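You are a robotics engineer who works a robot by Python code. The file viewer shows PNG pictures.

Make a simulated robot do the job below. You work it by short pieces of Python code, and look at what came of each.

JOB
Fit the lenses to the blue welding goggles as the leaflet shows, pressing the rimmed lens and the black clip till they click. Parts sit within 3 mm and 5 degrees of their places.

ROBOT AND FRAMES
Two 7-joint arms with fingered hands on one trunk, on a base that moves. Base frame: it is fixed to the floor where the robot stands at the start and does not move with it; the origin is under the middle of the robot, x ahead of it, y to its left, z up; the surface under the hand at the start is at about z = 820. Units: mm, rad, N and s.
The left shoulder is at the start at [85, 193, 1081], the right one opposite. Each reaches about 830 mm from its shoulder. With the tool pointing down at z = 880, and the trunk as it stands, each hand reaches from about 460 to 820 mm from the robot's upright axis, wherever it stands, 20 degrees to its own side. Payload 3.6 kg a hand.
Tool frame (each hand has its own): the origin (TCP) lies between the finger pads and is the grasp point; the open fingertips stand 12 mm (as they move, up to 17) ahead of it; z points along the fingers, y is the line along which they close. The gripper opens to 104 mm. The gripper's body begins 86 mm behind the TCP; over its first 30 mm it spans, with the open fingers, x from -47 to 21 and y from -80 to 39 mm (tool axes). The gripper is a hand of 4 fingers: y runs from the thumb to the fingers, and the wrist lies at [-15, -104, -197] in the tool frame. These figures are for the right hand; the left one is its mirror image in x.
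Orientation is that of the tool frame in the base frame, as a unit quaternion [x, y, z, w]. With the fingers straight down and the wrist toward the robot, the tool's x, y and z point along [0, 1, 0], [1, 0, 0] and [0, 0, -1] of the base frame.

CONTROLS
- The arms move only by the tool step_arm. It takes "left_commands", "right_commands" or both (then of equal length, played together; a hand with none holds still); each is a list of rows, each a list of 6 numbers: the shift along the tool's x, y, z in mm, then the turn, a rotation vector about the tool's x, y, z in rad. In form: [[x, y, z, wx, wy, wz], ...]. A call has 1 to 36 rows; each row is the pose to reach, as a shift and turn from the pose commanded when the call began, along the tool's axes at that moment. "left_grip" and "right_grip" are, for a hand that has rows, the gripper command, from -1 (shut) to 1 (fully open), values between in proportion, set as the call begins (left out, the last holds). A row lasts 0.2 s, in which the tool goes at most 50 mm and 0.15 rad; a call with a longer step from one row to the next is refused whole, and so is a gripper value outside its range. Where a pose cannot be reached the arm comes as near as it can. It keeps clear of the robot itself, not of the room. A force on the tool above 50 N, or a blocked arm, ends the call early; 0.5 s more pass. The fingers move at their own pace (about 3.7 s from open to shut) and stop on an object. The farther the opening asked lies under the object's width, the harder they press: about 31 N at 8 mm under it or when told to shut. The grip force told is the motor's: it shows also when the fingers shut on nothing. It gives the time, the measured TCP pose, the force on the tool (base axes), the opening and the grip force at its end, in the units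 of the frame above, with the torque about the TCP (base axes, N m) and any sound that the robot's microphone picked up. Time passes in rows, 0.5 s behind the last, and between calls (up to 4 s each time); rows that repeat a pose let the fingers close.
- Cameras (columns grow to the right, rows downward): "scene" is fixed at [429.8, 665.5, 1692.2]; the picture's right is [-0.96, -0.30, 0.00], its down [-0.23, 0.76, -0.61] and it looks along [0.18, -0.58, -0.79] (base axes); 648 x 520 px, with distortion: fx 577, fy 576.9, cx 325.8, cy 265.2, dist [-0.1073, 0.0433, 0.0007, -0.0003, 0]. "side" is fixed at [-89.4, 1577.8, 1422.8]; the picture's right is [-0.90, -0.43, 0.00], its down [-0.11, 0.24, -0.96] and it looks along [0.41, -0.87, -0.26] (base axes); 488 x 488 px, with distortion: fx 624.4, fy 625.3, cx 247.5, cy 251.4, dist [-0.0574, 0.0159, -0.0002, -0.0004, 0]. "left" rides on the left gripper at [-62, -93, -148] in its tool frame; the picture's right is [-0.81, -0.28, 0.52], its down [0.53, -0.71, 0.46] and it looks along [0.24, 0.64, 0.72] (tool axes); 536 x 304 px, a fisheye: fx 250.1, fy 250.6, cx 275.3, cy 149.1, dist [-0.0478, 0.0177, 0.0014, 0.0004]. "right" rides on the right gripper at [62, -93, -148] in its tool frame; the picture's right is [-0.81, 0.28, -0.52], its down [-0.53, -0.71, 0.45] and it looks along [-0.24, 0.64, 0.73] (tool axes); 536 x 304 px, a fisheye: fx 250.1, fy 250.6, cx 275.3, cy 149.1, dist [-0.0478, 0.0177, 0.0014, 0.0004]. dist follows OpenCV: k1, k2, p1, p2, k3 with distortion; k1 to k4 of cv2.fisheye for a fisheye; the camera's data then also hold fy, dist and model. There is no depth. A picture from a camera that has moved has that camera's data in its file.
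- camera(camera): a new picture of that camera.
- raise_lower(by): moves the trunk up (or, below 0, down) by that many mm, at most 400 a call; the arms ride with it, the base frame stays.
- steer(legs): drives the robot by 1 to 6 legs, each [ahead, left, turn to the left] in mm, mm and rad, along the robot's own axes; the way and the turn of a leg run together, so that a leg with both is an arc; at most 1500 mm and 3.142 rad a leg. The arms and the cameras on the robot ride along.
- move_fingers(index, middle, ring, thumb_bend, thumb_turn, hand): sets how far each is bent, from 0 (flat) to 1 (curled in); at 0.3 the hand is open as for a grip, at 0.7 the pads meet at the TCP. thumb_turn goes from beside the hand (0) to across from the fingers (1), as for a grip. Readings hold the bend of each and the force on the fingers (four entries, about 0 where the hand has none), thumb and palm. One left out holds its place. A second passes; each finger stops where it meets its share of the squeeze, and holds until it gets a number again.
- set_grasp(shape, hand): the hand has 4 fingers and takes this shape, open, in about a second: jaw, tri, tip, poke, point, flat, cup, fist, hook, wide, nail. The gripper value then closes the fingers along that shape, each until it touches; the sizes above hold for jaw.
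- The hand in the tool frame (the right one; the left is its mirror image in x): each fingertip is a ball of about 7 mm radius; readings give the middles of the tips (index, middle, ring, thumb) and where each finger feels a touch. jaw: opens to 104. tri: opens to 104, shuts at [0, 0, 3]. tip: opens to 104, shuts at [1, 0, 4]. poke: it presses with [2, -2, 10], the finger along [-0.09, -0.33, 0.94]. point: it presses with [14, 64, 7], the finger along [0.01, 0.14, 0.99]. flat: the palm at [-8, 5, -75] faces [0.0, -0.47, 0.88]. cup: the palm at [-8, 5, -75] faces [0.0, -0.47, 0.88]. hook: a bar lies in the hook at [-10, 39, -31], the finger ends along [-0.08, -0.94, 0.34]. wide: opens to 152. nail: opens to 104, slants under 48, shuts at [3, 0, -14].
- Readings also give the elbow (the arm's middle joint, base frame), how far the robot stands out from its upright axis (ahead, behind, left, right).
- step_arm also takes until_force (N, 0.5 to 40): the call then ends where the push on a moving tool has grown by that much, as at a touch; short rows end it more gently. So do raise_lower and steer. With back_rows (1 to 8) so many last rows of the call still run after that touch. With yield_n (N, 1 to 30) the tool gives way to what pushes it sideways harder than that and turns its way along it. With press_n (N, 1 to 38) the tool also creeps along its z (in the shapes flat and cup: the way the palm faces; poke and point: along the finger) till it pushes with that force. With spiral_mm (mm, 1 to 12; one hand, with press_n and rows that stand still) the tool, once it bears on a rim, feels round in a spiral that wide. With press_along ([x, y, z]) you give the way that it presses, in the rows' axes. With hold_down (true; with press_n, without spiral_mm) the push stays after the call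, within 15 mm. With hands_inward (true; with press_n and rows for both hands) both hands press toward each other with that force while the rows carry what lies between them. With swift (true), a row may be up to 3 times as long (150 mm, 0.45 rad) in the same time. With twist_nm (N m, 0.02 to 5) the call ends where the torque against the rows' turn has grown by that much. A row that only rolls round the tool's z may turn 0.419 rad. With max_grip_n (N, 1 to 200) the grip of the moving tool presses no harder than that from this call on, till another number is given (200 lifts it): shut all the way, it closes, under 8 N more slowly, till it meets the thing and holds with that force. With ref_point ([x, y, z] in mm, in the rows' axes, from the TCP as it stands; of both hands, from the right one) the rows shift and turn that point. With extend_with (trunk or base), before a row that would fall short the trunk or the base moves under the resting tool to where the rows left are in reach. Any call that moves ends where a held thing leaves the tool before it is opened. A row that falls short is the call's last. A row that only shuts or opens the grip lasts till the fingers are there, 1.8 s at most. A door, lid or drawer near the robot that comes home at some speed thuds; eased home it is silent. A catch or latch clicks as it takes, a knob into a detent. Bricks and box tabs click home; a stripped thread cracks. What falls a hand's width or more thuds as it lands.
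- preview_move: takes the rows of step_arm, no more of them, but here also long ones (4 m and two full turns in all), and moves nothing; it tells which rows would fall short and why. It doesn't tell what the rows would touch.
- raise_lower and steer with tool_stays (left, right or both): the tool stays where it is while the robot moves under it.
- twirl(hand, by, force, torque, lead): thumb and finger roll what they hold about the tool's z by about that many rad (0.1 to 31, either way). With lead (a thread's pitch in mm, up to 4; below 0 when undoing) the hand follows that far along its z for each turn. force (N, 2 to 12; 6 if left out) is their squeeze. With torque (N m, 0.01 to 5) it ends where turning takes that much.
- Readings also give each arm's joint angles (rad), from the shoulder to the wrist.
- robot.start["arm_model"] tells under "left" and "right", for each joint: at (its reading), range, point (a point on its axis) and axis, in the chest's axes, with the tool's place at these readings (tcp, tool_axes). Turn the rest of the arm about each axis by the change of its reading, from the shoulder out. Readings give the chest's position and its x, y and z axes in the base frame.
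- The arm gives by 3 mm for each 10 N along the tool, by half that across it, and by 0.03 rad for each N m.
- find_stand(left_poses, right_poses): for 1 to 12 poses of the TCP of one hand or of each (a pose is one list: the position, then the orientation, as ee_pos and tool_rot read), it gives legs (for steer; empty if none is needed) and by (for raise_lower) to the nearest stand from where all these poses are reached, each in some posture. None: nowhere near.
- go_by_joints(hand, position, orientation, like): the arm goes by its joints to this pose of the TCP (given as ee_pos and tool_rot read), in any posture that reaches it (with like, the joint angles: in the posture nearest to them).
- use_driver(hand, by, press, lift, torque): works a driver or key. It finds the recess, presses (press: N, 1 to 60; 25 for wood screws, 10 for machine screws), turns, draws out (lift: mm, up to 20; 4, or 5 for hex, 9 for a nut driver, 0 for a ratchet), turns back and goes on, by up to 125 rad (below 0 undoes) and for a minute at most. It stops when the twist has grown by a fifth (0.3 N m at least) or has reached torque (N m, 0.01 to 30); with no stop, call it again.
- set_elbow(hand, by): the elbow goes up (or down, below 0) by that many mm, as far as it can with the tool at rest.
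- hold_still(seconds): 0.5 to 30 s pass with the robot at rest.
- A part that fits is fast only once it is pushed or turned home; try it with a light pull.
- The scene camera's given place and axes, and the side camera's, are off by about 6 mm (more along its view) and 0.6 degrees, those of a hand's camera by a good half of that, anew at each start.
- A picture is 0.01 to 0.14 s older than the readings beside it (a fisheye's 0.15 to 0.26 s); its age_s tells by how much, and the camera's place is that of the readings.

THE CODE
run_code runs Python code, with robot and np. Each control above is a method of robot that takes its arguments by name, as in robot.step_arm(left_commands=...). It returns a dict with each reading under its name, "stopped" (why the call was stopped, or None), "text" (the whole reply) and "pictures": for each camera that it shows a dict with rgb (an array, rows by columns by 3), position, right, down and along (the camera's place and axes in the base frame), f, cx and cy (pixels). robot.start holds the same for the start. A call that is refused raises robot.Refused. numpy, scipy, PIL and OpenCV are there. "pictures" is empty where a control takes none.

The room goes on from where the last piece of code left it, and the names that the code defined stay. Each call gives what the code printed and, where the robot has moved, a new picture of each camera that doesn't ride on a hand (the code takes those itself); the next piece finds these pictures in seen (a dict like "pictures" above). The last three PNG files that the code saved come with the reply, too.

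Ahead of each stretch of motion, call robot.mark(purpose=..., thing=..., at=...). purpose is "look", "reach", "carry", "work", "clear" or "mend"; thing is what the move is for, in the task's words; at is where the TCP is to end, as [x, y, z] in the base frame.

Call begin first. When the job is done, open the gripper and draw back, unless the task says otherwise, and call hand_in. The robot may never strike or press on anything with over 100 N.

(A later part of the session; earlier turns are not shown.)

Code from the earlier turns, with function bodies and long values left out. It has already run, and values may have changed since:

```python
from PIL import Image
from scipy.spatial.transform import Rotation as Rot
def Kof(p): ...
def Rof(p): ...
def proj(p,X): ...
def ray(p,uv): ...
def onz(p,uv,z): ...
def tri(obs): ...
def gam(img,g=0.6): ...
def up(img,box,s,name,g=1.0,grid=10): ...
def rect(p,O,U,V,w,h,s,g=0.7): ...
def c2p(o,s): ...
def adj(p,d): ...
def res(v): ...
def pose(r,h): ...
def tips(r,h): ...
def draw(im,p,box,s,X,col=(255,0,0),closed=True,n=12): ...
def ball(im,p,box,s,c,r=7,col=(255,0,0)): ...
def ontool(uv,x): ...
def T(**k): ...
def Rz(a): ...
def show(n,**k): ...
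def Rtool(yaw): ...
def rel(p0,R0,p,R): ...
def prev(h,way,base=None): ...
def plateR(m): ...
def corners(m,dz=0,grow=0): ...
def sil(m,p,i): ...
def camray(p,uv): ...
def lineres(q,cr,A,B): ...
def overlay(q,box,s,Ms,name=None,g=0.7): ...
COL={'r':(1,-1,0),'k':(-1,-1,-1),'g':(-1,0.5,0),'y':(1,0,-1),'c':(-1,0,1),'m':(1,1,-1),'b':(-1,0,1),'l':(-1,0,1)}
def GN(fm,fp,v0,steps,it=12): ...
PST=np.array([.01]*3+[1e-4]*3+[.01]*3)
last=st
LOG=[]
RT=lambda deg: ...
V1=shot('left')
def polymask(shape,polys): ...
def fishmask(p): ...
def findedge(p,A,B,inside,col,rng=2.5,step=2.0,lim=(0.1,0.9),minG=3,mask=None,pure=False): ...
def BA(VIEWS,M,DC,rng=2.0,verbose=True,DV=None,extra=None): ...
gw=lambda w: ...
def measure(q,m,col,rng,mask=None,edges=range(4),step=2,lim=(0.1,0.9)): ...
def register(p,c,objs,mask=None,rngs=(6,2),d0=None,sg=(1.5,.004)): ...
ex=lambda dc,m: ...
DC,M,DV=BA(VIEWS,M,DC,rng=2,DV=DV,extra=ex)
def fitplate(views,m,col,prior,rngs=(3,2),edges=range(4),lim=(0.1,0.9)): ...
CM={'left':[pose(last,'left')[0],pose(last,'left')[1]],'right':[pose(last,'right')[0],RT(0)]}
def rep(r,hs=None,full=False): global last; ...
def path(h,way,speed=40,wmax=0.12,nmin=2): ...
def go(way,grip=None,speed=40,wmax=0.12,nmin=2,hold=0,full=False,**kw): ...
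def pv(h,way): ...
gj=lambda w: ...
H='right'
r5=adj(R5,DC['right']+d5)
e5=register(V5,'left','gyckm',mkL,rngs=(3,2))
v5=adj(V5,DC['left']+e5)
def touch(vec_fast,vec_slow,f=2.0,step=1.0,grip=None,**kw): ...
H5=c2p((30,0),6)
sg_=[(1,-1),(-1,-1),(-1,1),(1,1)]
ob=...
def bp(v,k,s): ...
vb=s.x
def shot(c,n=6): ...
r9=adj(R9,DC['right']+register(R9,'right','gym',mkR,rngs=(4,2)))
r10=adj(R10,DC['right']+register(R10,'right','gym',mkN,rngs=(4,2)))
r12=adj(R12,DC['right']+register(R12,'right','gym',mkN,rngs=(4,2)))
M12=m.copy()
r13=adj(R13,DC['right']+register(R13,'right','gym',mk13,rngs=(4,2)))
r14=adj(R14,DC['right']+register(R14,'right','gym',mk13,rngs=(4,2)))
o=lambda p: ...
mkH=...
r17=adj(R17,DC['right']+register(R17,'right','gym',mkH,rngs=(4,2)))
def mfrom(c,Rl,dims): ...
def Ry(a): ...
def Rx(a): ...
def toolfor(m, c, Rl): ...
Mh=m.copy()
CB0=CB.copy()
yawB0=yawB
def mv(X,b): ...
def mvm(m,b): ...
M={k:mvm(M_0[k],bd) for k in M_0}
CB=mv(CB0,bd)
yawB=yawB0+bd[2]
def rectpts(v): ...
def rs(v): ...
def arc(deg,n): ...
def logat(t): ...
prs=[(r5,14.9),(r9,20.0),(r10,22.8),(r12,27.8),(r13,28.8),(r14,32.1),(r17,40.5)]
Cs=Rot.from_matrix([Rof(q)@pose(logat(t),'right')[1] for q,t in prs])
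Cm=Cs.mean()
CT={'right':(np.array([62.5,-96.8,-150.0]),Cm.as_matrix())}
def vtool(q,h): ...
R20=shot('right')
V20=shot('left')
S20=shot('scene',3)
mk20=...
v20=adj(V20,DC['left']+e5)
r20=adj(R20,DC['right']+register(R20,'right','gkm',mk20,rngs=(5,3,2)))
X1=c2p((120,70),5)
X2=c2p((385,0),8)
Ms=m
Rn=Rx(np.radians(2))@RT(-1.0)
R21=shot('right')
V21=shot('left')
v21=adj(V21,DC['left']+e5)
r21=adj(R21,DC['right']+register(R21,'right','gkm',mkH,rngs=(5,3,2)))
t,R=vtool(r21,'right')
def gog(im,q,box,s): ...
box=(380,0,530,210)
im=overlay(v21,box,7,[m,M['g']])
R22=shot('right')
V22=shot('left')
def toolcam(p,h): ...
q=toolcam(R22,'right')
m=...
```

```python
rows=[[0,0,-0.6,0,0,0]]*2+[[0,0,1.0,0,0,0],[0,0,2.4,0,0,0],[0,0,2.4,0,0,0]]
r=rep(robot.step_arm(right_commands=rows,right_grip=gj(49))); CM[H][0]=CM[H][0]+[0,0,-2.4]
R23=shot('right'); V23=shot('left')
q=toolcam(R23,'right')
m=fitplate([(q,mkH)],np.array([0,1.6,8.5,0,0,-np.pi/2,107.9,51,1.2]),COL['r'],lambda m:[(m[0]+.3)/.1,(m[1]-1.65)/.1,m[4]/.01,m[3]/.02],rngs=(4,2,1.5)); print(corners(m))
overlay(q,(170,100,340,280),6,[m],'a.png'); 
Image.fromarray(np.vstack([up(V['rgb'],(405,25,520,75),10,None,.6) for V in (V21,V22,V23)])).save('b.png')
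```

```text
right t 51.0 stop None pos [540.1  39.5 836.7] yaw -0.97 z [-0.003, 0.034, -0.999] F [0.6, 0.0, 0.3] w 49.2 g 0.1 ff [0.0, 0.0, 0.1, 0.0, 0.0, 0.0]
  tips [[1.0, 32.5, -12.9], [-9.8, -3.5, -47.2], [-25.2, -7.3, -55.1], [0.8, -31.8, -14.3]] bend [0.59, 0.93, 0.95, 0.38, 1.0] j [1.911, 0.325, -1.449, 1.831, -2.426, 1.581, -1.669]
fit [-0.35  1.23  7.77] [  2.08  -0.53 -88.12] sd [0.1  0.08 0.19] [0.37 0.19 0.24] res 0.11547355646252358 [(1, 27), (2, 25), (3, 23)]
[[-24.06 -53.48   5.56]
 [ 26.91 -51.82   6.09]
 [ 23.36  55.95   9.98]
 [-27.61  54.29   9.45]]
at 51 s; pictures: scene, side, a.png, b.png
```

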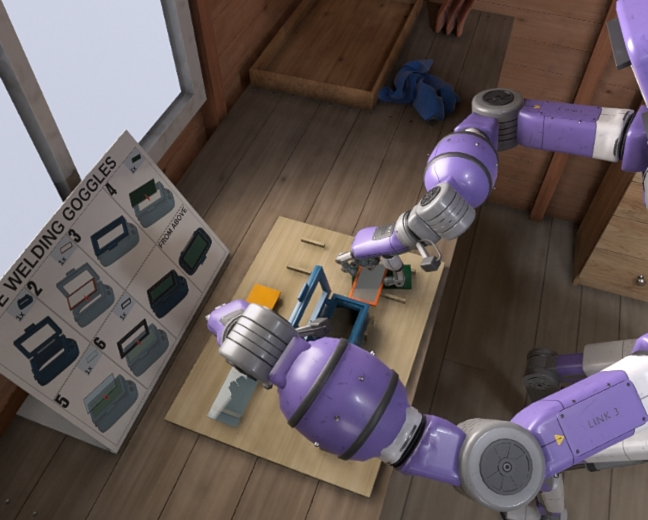

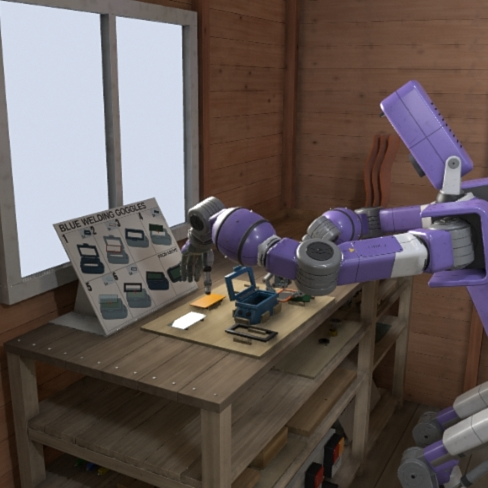

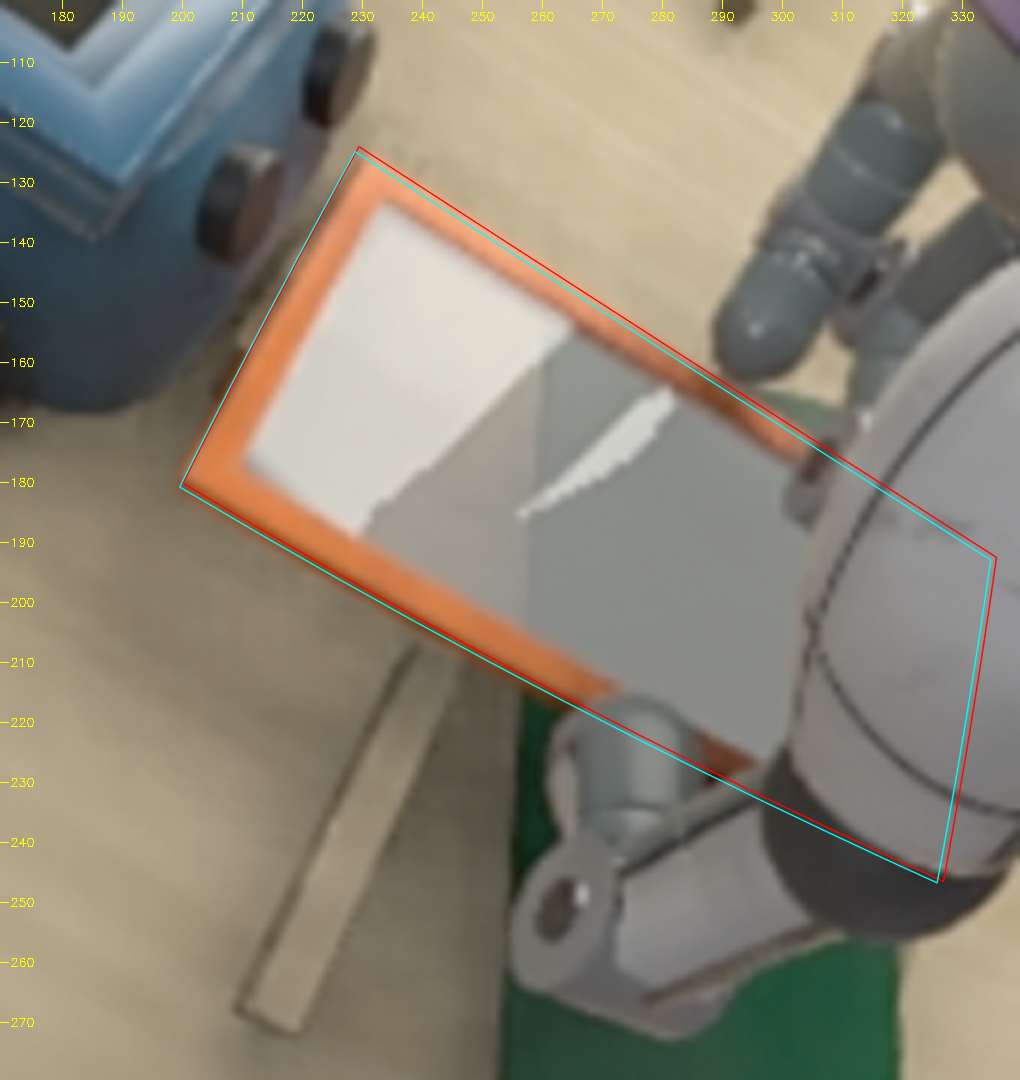

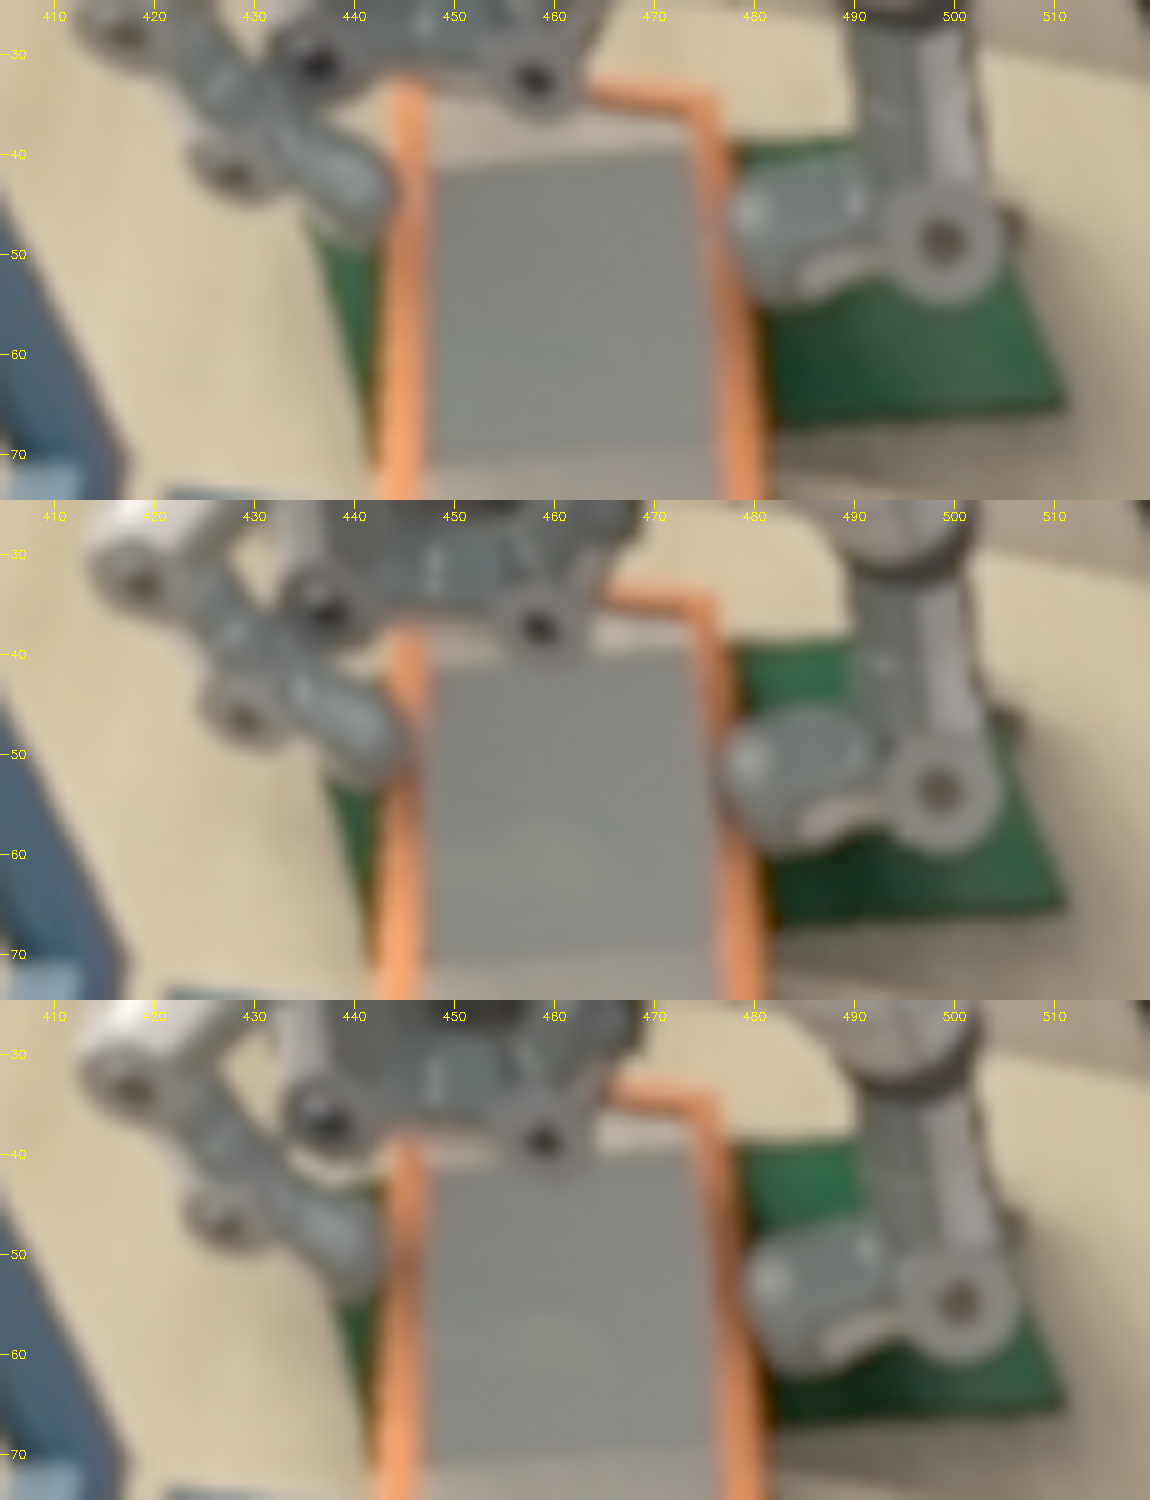

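```python
r=rep(robot.step_arm(right_commands=[[0,0,1.1,0,0,0]])); CM[H][0]=pose(r,H)[0]
r=rep(robot.step_arm(right_commands=[[0]*6]*4,right_grip=gj(36),max_grip_n=5))
R24=shot('right'); V24=shot('left')
q=toolcam(R24,'right')
m=fitplate([(q,mkH)],np.array([0,1.6,8.5,0,0,-np.pi/2,107.9,51,1.2]),COL['r'],lambda m:[(m[1]-1.3)/.1,m[4]/.01,m[3]/.02],rngs=(4,2,1.5))
overlay(q,(170,100,340,280),6,[m],'a.png'); 
Image.fromarray(np.vstack([up(V['rgb'],(405,25,520,75),10,None,.6) for V in (V22,V23,V24)])).save('b.png')
```

```text
right t 51.4 stop None pos [540.4  39.  835.9] yaw -0.97 z [-0.003, 0.034, -0.999] F [-0.4, -0.1, 0.5] w 49.1 g 0.1 ff [0.1, 0.1, 0.0, 0.0, 0.5, 0.0]
  tips [[1.0, 32.5, -12.9], [-9.8, -3.5, -47.2], [-25.2, -7.3, -55.1], [0.8, -31.8, -14.3]] bend [0.59, 0.93, 0.95, 0.38, 1.0] j [1.909, 0.323, -1.449, 1.826, -2.428, 1.578, -1.67]
   {'right_touch': [None, None, None, [1.3, -25.4, -9.2]]}
right t 53.0 stop None pos [540.2  39.  836.2] yaw -0.81 z [-0.003, 0.034, -0.999] F [0.8, -0.3, 1.4] w 45.8 g 5.1 ff [6.4, 0.0, 0.0, 0.0, 6.6, 0.1]
  tips [[1.1, 30.3, -13.2], [-8.6, -3.2, -56.0], [-24.1, -5.6, -62.9], [2.5, -30.2, -13.6]] bend [0.6, 0.99, 1.0, 0.41, 1.0] j [1.909, 0.323, -1.449, 1.827, -2.428, 1.578, -1.67]
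   {'left_mean force': [-0.05, 0.23, -0.03], 'right_mean force': [-0.28, -0.21, 0.72], 'right_touch': [[0.7, 26.9, -8.2], None, None, [0.1, -23.8, -8.2]]}
fit [-0.26  1.07 10.97] [  0.56   0.63 -90.97] sd [0.57 0.05 0.89] [0.32 0.51 0.16] res 0.08086839486068247 [(1, 23), (2, 24), (3, 25)]
at 53 s; pictures: scene, side, a.png, b.png
```

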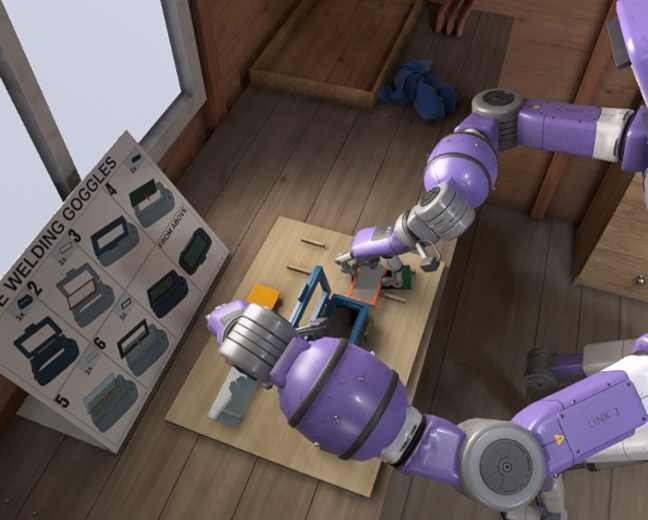

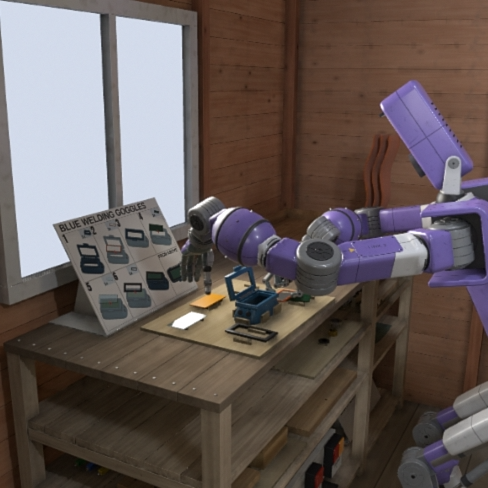

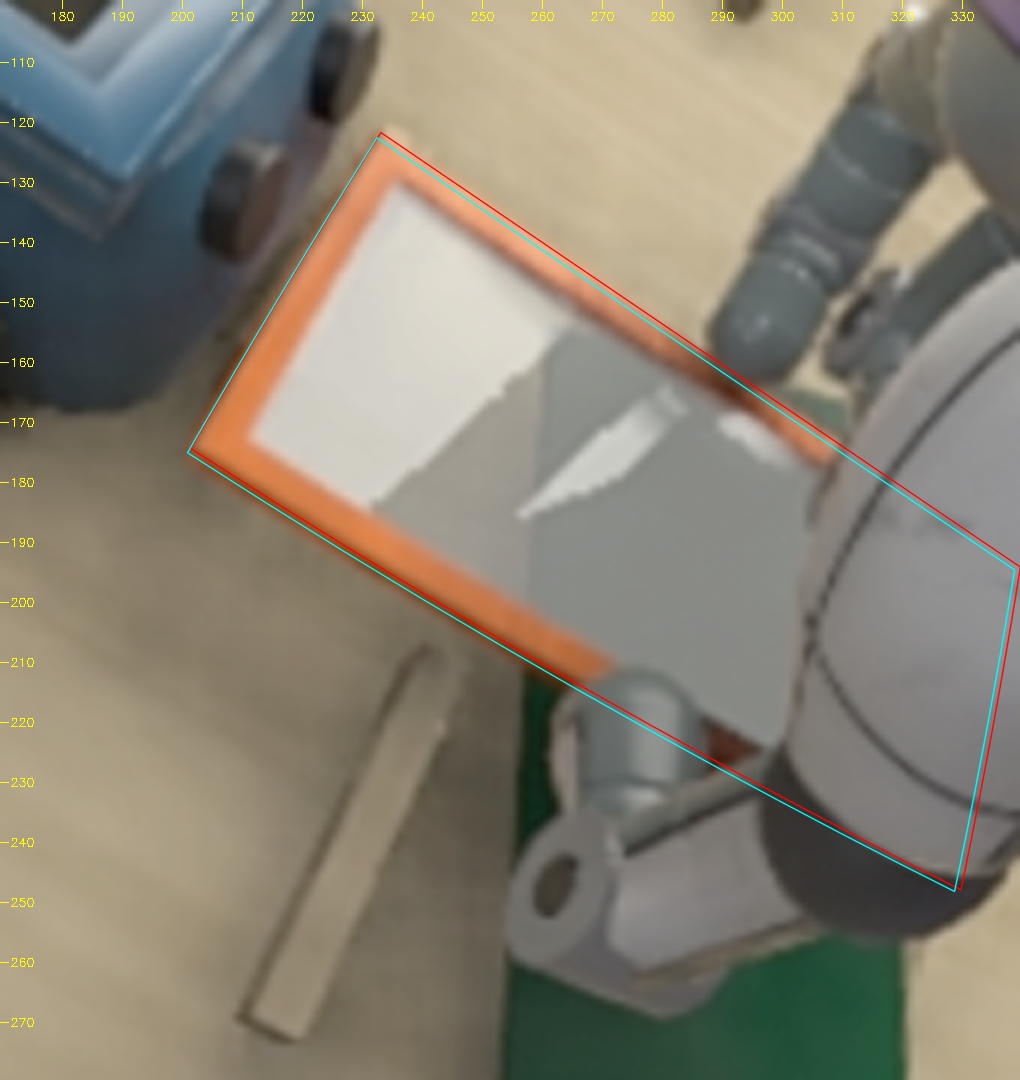

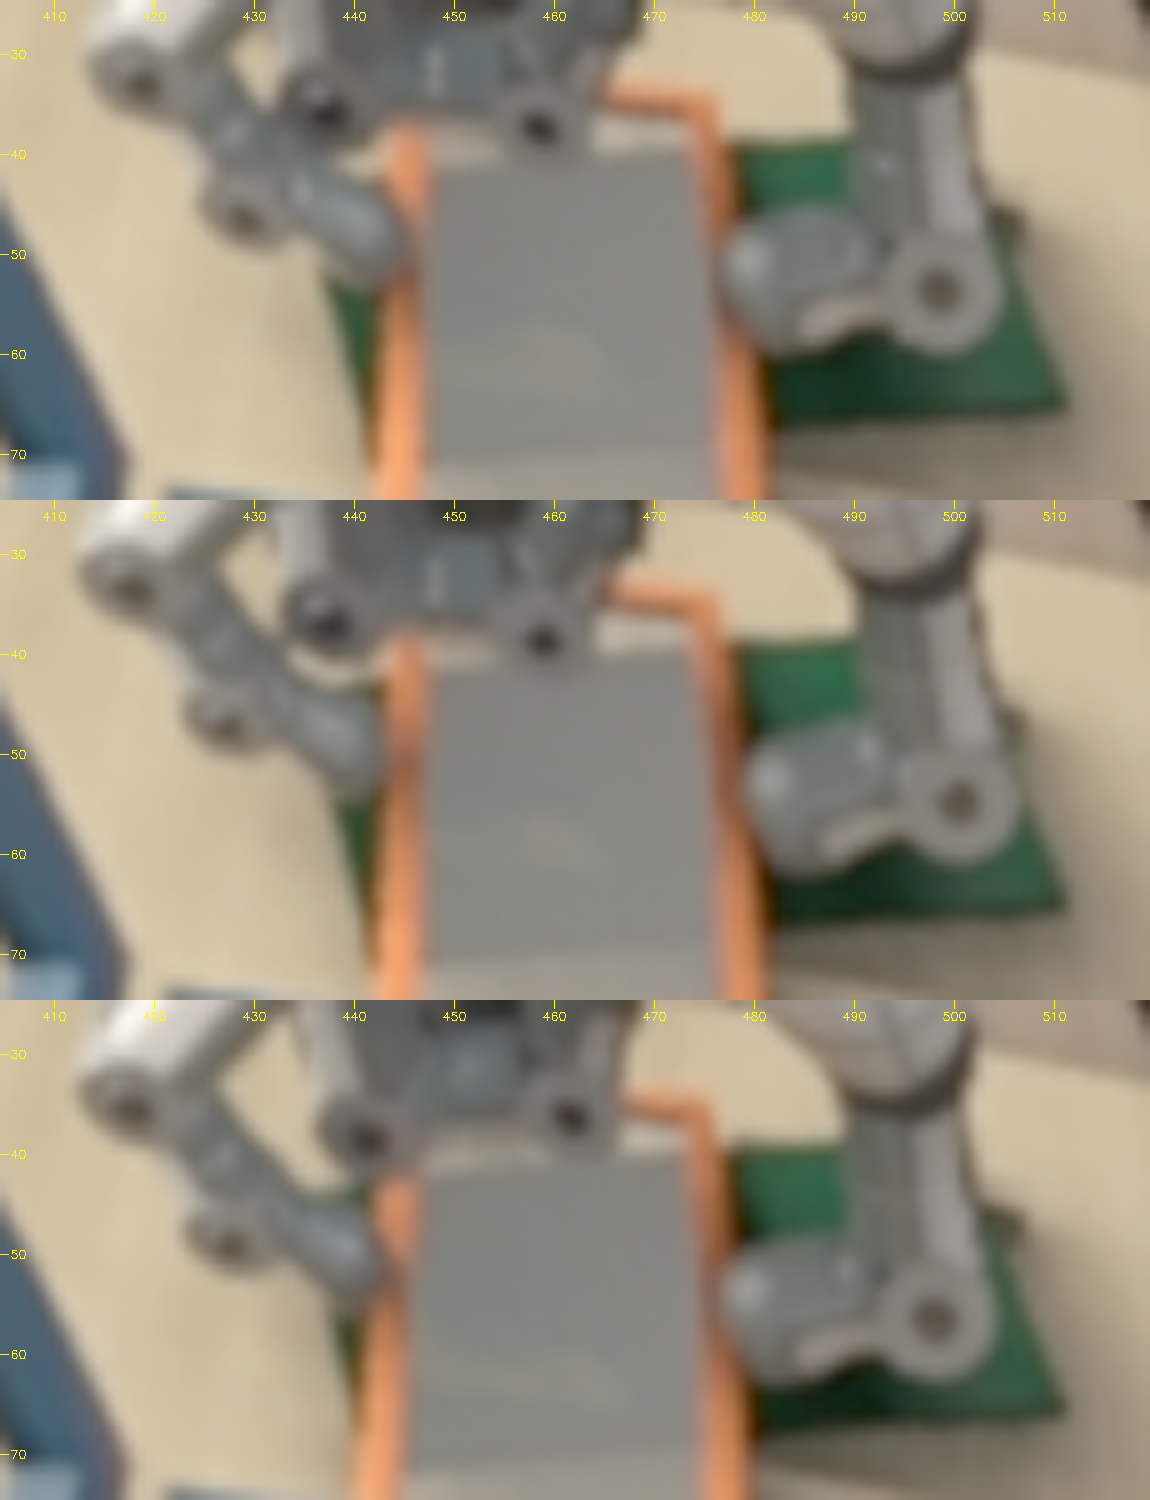

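```python
robot.mark(purpose='carry',thing='rimmed lens',at=[540,172,869])
r=go([(CM[H][0]+[0,-1,15],CM[H][1])],speed=6,hold=1)
R25=shot('right'); V25=shot('left')
up(np.stack([o(R24),o(R25),o(R25)],-1).astype(np.uint8),(185,105,325,240),7,'c.png');
Image.fromarray(np.vstack([up(V['rgb'],(405,15,520,95),8,None,.6) for V in (V24,V25)])).save('b.png')
```

```text
right t 54.3 stop None pos [541.6  38.  851. ] yaw -0.81 z [-0.003, 0.034, -0.999] F [-0.2, 0.8, 0.5] w 45.8 g 5.1 ff [5.2, 0.0, 0.1, 0.0, 5.1, 0.1]
  tips [[1.1, 30.3, -13.2], [-8.8, -2.9, -56.3], [-25.1, -5.8, -63.5], [0.9, -29.9, -13.5]] bend [0.61, 1.0, 1.0, 0.41, 1.0] j [1.936, 0.325, -1.429, 1.836, -2.396, 1.599, -1.677]
   {'right_touch': [[-3.6, 27.1, -6.9], None, None, [-1.1, -23.9, -8.2]]}
at 54 s; pictures: scene, side, c.png, b.png
```

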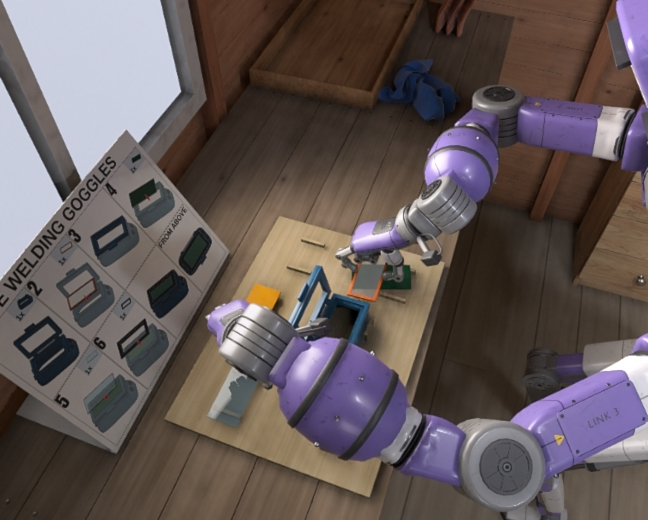

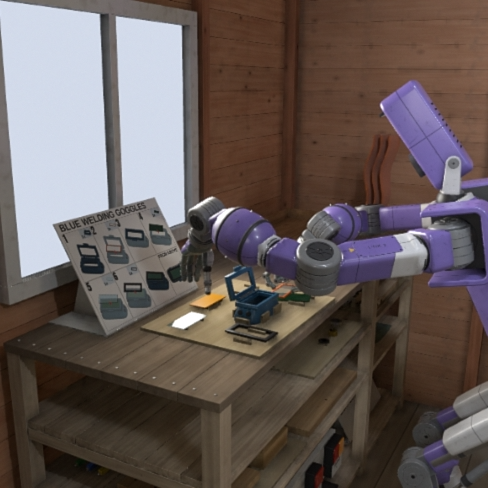

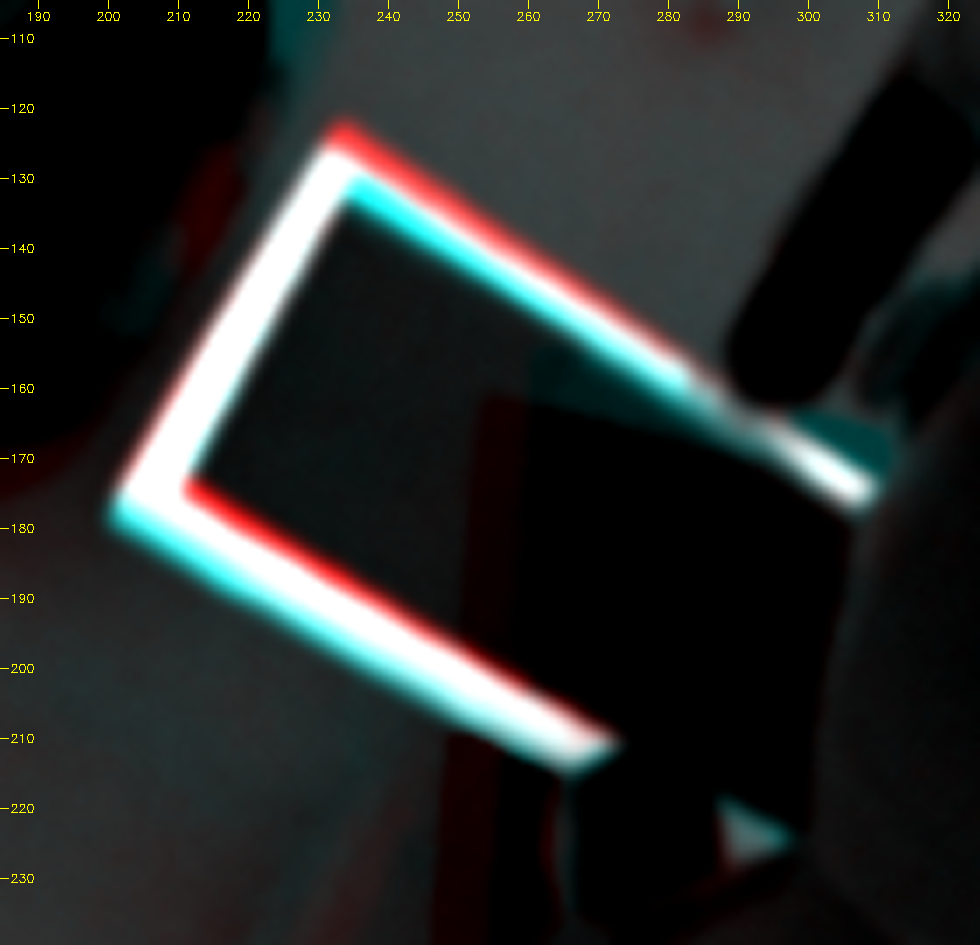

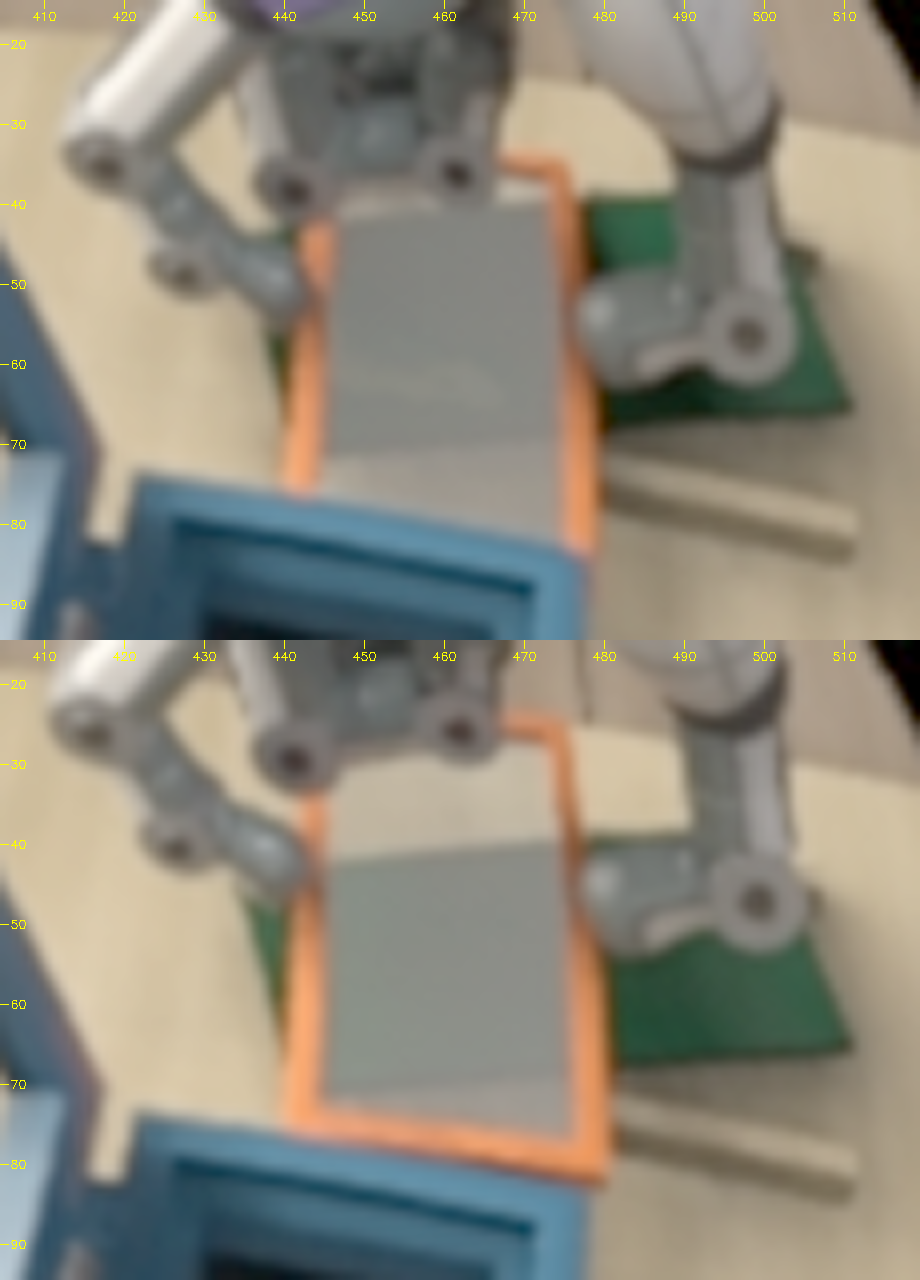

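```python
r=go([(CM[H][0]+[-1,3,32],CM[H][1])],speed=10,hold=1)
R26=shot('right'); V26=shot('left')
up(np.stack([o(R25),o(R26),o(R26)],-1).astype(np.uint8),(185,105,325,240),7,'c.png');
up(V26['rgb'],(330,0,530,210),6,'b.png',.6); up(R26['rgb'],(70,0,290,200),6,'a.png',.6);
```

```text
right t 55.8 stop None pos [538.8  42.3 881.4] yaw -0.97 z [-0.003, 0.034, -0.999] F [0.2, 0.2, -0.3] w 45.8 g 5.7 ff [5.4, 0.0, 0.0, 0.1, 5.0, 0.0]
  tips [[1.1, 30.3, -13.2], [-8.8, -2.9, -56.3], [-25.1, -5.8, -63.5], [0.9, -29.9, -13.5]] bend [0.61, 1.0, 1.0, 0.41, 1.0] j [1.986, 0.311, -1.391, 1.841, -2.339, 1.646, -1.688]
   {'right_touch': [[-2.7, 26.8, -6.5], None, None, [-0.9, -23.8, -8.1]]}
at 56 s; pictures: scene, side, c.png, b.png, a.png
```

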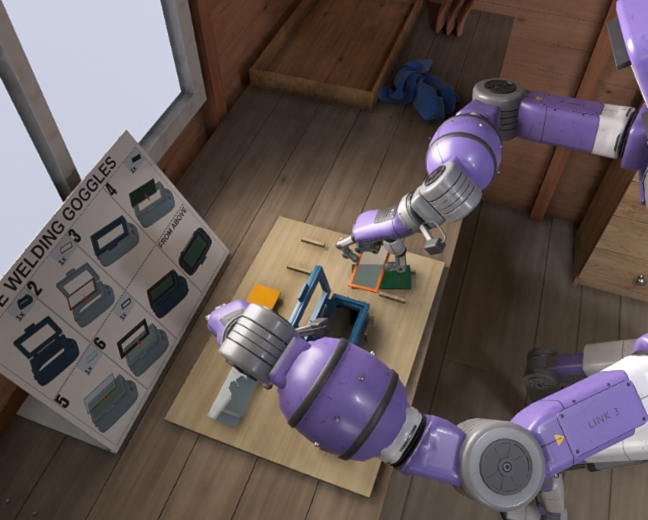

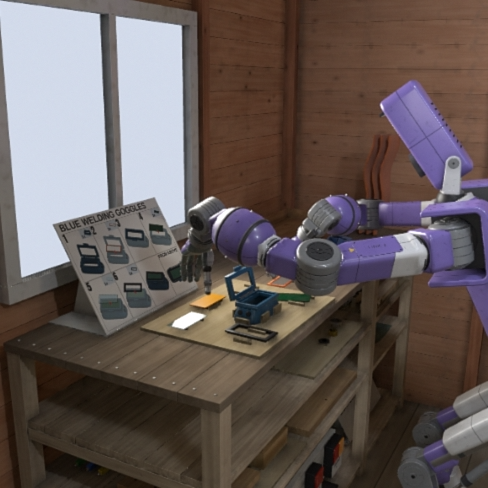

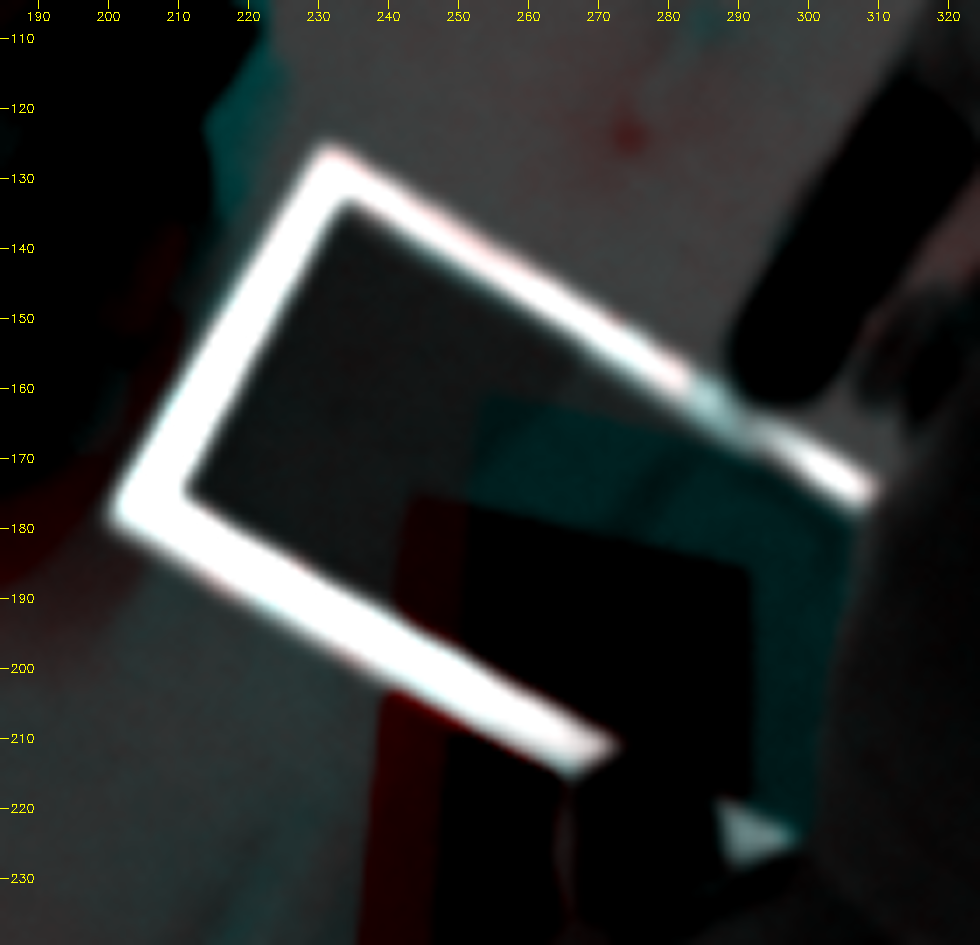

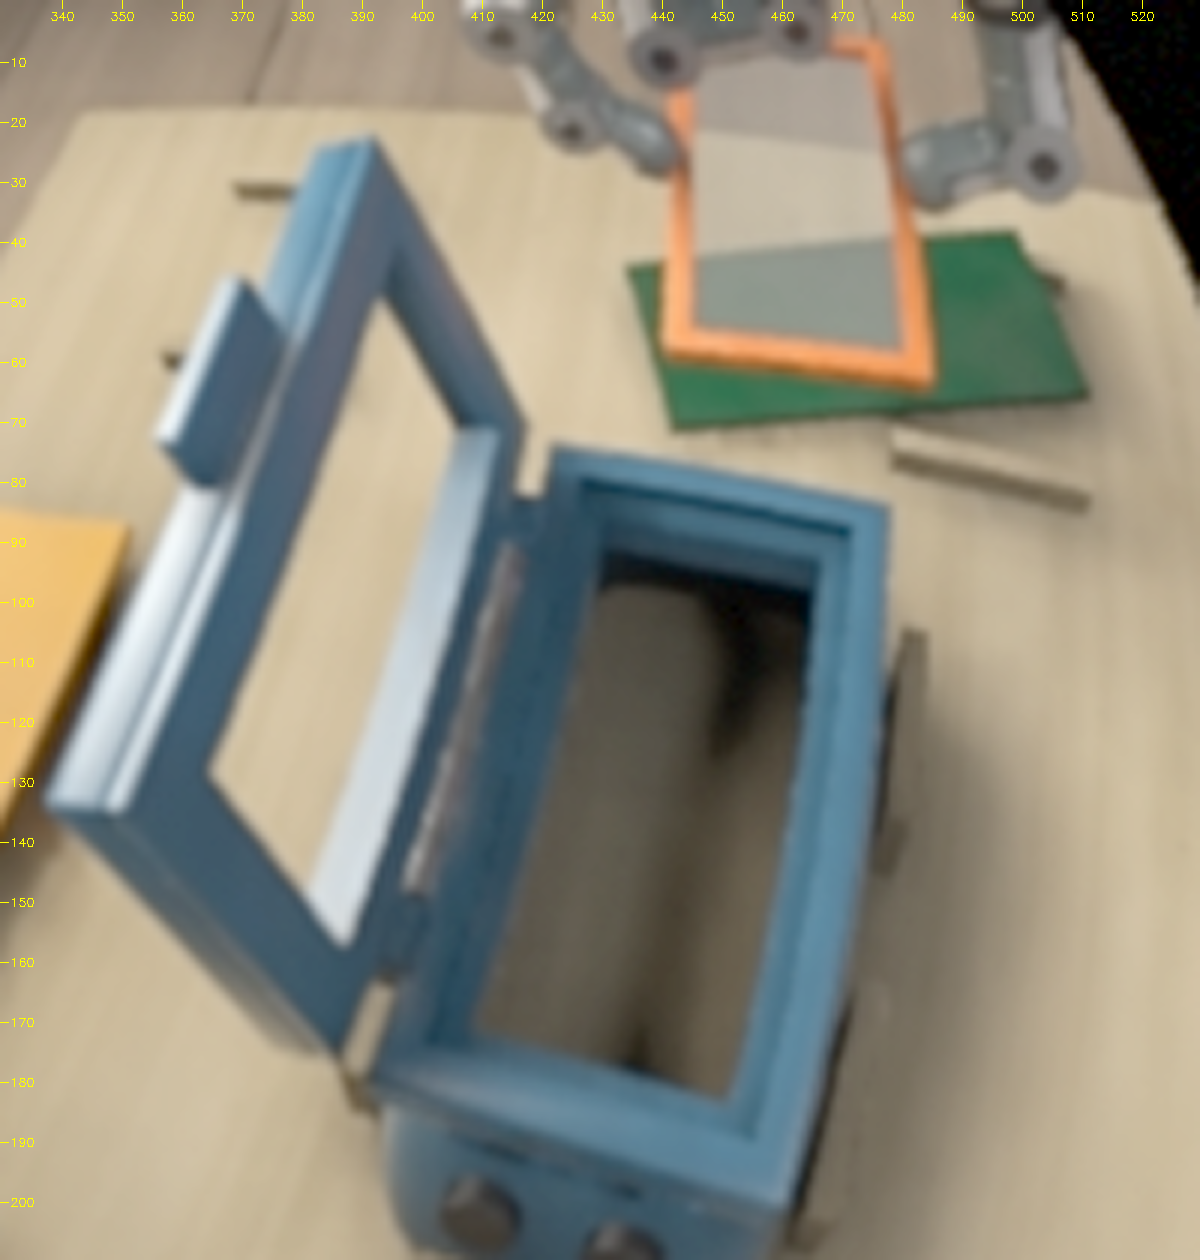

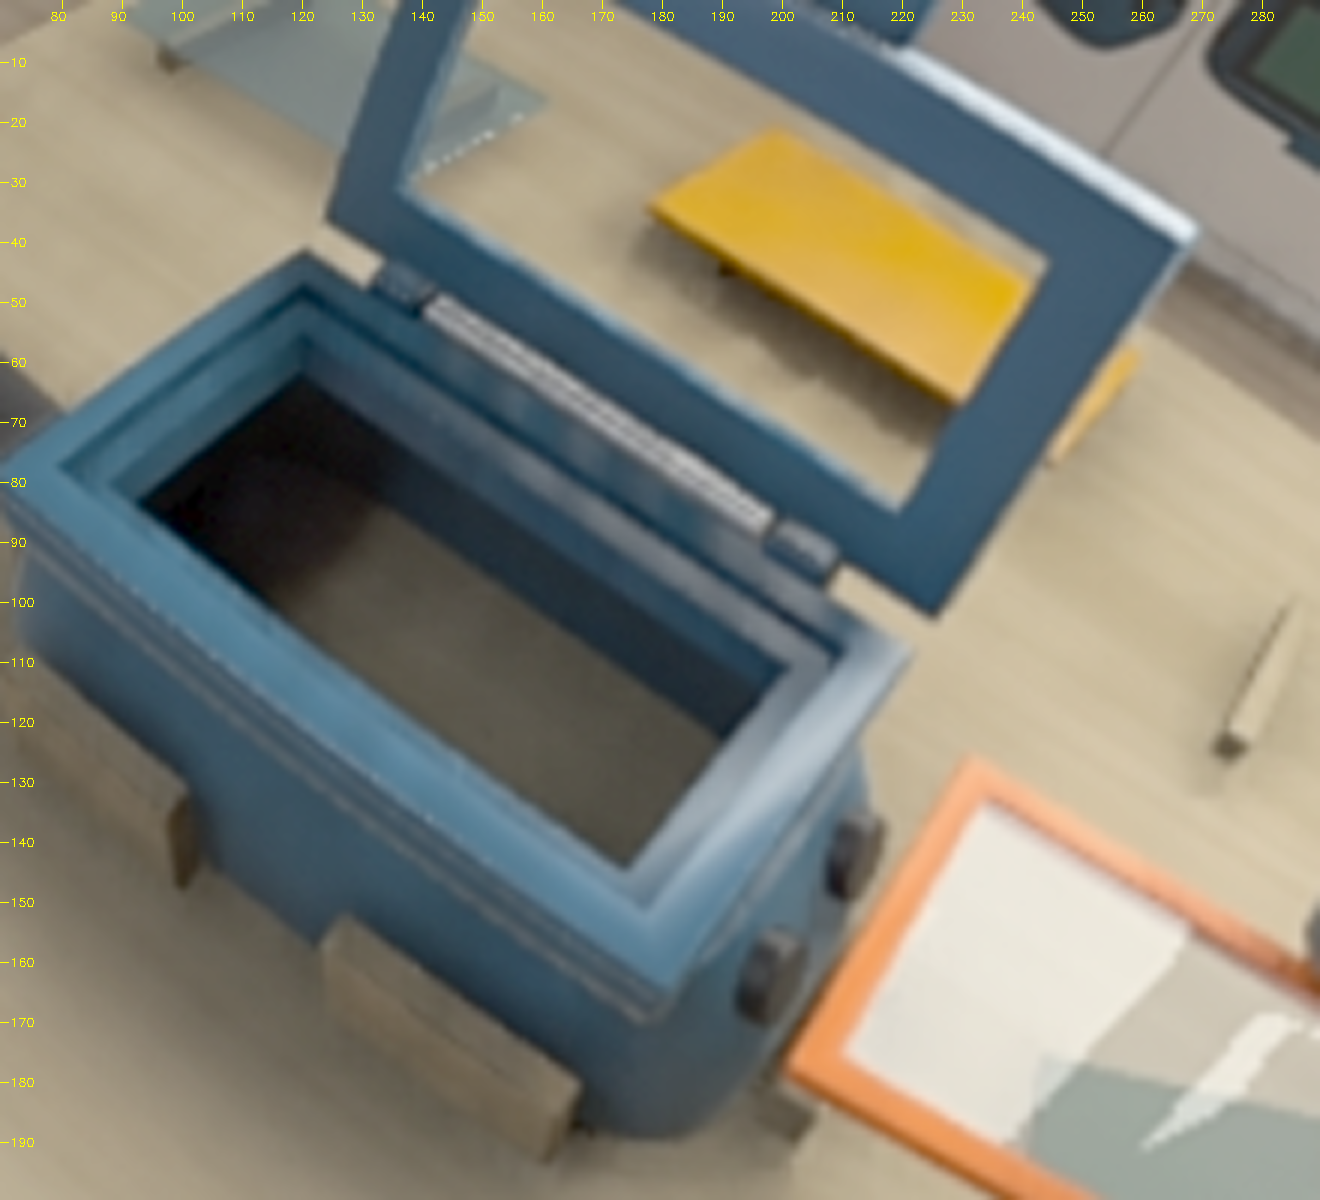

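```python
GN_=['a0','b0','a1','b1','a2','b2','d','lx','lz','th','la','lb','wa','wb']
g0=np.array([32.5,62,26.1,54.5,21,49,3.9,46,35,np.radians(15),31.8,61.5,21,49.5])
def gp(g,k,s):
    if k<3: return np.array([s[0]*g[2*k],s[1]*g[2*k+1],-g[6]*(k==2)])
    u=s[0]*g[10+2*(k-3)]; return np.array([g[7]+u*np.sin(g[9]),s[1]*g[11+2*(k-3)],g[8]+u*np.cos(g[9])])
def toG(q,C,yaw):
    q=dict(q); R=Rz(yaw); Rq=Rof(q); q['position']=(q['position']-C)@R; q['right'],q['down'],q['along']=Rq@R; return q
A=c2p((330,0),6); B=c2p((70,0),6); C9=c2p((345,0),9)
pm,mm_,mp,pp=(1,-1),(-1,-1),(-1,1),(1,1)
O=[[(k,s,uv) for q,k,s,uv in ob if q is v5]+[(3,pp,C9(192,775)),(3,mp,C9(480,1192)),(3,mm_,C9(657,400)),(4,pp,C9(287,745)),(4,mp,C9(477,1032)),(4,mm_,C9(621,396))],
[(k,s,uv) for q,k,s,uv in ob if q is r5]+[(3,mm_,H5(912,614)),(4,mm_,H5(918,466))],
[(k,s,A(*uv)) for k,s,uv in [(0,pm,(553,441)),(0,mm_,(890,507)),(0,mp,(786,1207)),(0,pp,(370,1078)),(1,pm,(581,478)),(1,mm_,(851,528)),(1,mp,(753,1139)),(1,pp,(423,1043)),(2,mm_,(820,560)),(2,mp,(727,1102)),(2,pp,(470,1030)),(3,pp,(122,812)),(3,pm,(372,138)),(3,mp,(338,1055)),(3,mm_,(527,428)),(4,pp,(208,772)),(4,mp,(347,947)),(4,mm_,(499,430))]],
[(k,s,B(*uv)) for k,s,uv in [(0,pp,(307,248)),(0,pm,(914,653)),(0,mm_,(664,990)),(1,pp,(305,285)),(1,pm,(847,647)),(1,mm_,(644,912)),(1,mp,(60,466)),(2,pp,(306,333)),(2,pm,(792,668)),(2,mm_,(627,870)),(2,mp,(111,484)),(3,mp,(325,218)),(3,mm_,(936,621)),(3,pm,(1188,246)),(4,mp,(398,190)),(4,mm_,(900,514)),(4,pm,(1049,262))]]]
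dR_=np.r_[-1.8,2.4,1.5,0,0.001,0]
QG=[toG(v5,CB0,yawB0),toG(r5,CB0,yawB0),toG(adj(V26,DC['left']+e5),CB,yawB),toG(adj(R26,DC['right']+dR_),CB,yawB)]
def fm(v): return np.concatenate([(proj(adj(q,v[14+6*i:20+6*i]),[gp(v[:14],k,s) for k,s,uv in O[i]])-np.array([x[2] for x in O[i]])).ravel()/.4 for i,q in enumerate(QG)])
v,sd=GN(fm,lambda v:v[14:]/np.tile([2,2,2,.004,.004,.004],4),np.r_[g0,np.zeros(24)],np.r_[[.01]*9,1e-4,[.01]*4,np.tile(PST[:6],4)])
g=v[:14]; print(dict(zip(GN_,g.round(2)))); print(sd[:14]); print(np.degrees(g[9]),np.median(np.abs(fm(v)))*.4)
for i in range(4): print(v[14+6*i:17+6*i]@Rof(QG[i]),np.degrees(v[17+6*i:20+6*i]))
QG=[adj(q,v[14+6*i:20+6*i]) for i,q in enumerate(QG)]
def gog(im,q,box,s,ks=range(5)):
    for k in ks: draw(im,q,np.array(box),s,[gp(g,k,x) for x in sg_],(0,255,0))
    return im
vG,rG=QG[2],QG[3]
m=fitplate([(rG,mkH),(vG,None)],np.r_[vtool(rG,'right')[0]+[1.5,1,8.5],0,0,np.radians(-87),107.9,51,1.2],COL['r'],lambda m:[0],rngs=(4,2,1.5)); t,R=vtool(rG,'right'); print(corners(m),(corners(m)-t)@R)
Image.fromarray(gog(overlay(rG,(70,0,320,240),5,[m]),rG,(70,0,320,240),5)).save('a.png');Image.fromarray(gog(overlay(vG,(330,0,530,210),6,[m]),vG,(330,0,530,210),6)).save('b.png')
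```

```text
{'a0': np.float64(32.71), 'b0': np.float64(62.03), 'a1': np.float64(25.97), 'b1': np.float64(54.42), 'a2': np.float64(20.75), 'b2': np.float64(49.07), 'd': np.float64(3.65), 'lx': np.float64(45.23), 'lz': np.float64(35.14), 'th': np.float64(0.27), 'la': np.float64(32.13), 'lb': np.float64(62.1), 'wa': np.float64(21.35), 'wb': np.float64(49.44)}
[0.19 0.31 0.16 0.27 0.15 0.26 0.23 0.27 0.28 0.01 0.24 0.32 0.19 0.28]
15.729576656198942 0.20558225813667264
[-0.26 -0.28  0.3 ] [-0.08 -0.01  0.05]
[ 0.72 -0.12 -0.4 ] [ 0.03 -0.15  0.06]
[-0.36 -1.29  0.59] [-0.05  0.02  0.05]
[-0.56 -0.04  0.18] [ 0.06 -0.11 -0.08]
fit [ -11.76 -131.67   13.66] [ -0.25  -0.61 -87.76] sd [0.07 0.04 0.14] [0.17 0.15 0.1 ] res 0.21556920296230403 [(1, 23), (2, 24), (3, 25), (0, 5), (1, 19), (2, 17), (3, 22)]
[[ -35.13 -186.57   13.65]
 [  15.82 -184.58   14.18]
 [  11.61  -76.76   13.67]
 [ -39.35  -78.76   13.14]] [[-53.04 -24.77  -9.22]
 [-53.48  26.23  -9.89]
 [ 54.34  27.2   -5.85]
 [ 54.78 -23.8   -5.18]]
at 56 s; pictures: a.png, b.png
```

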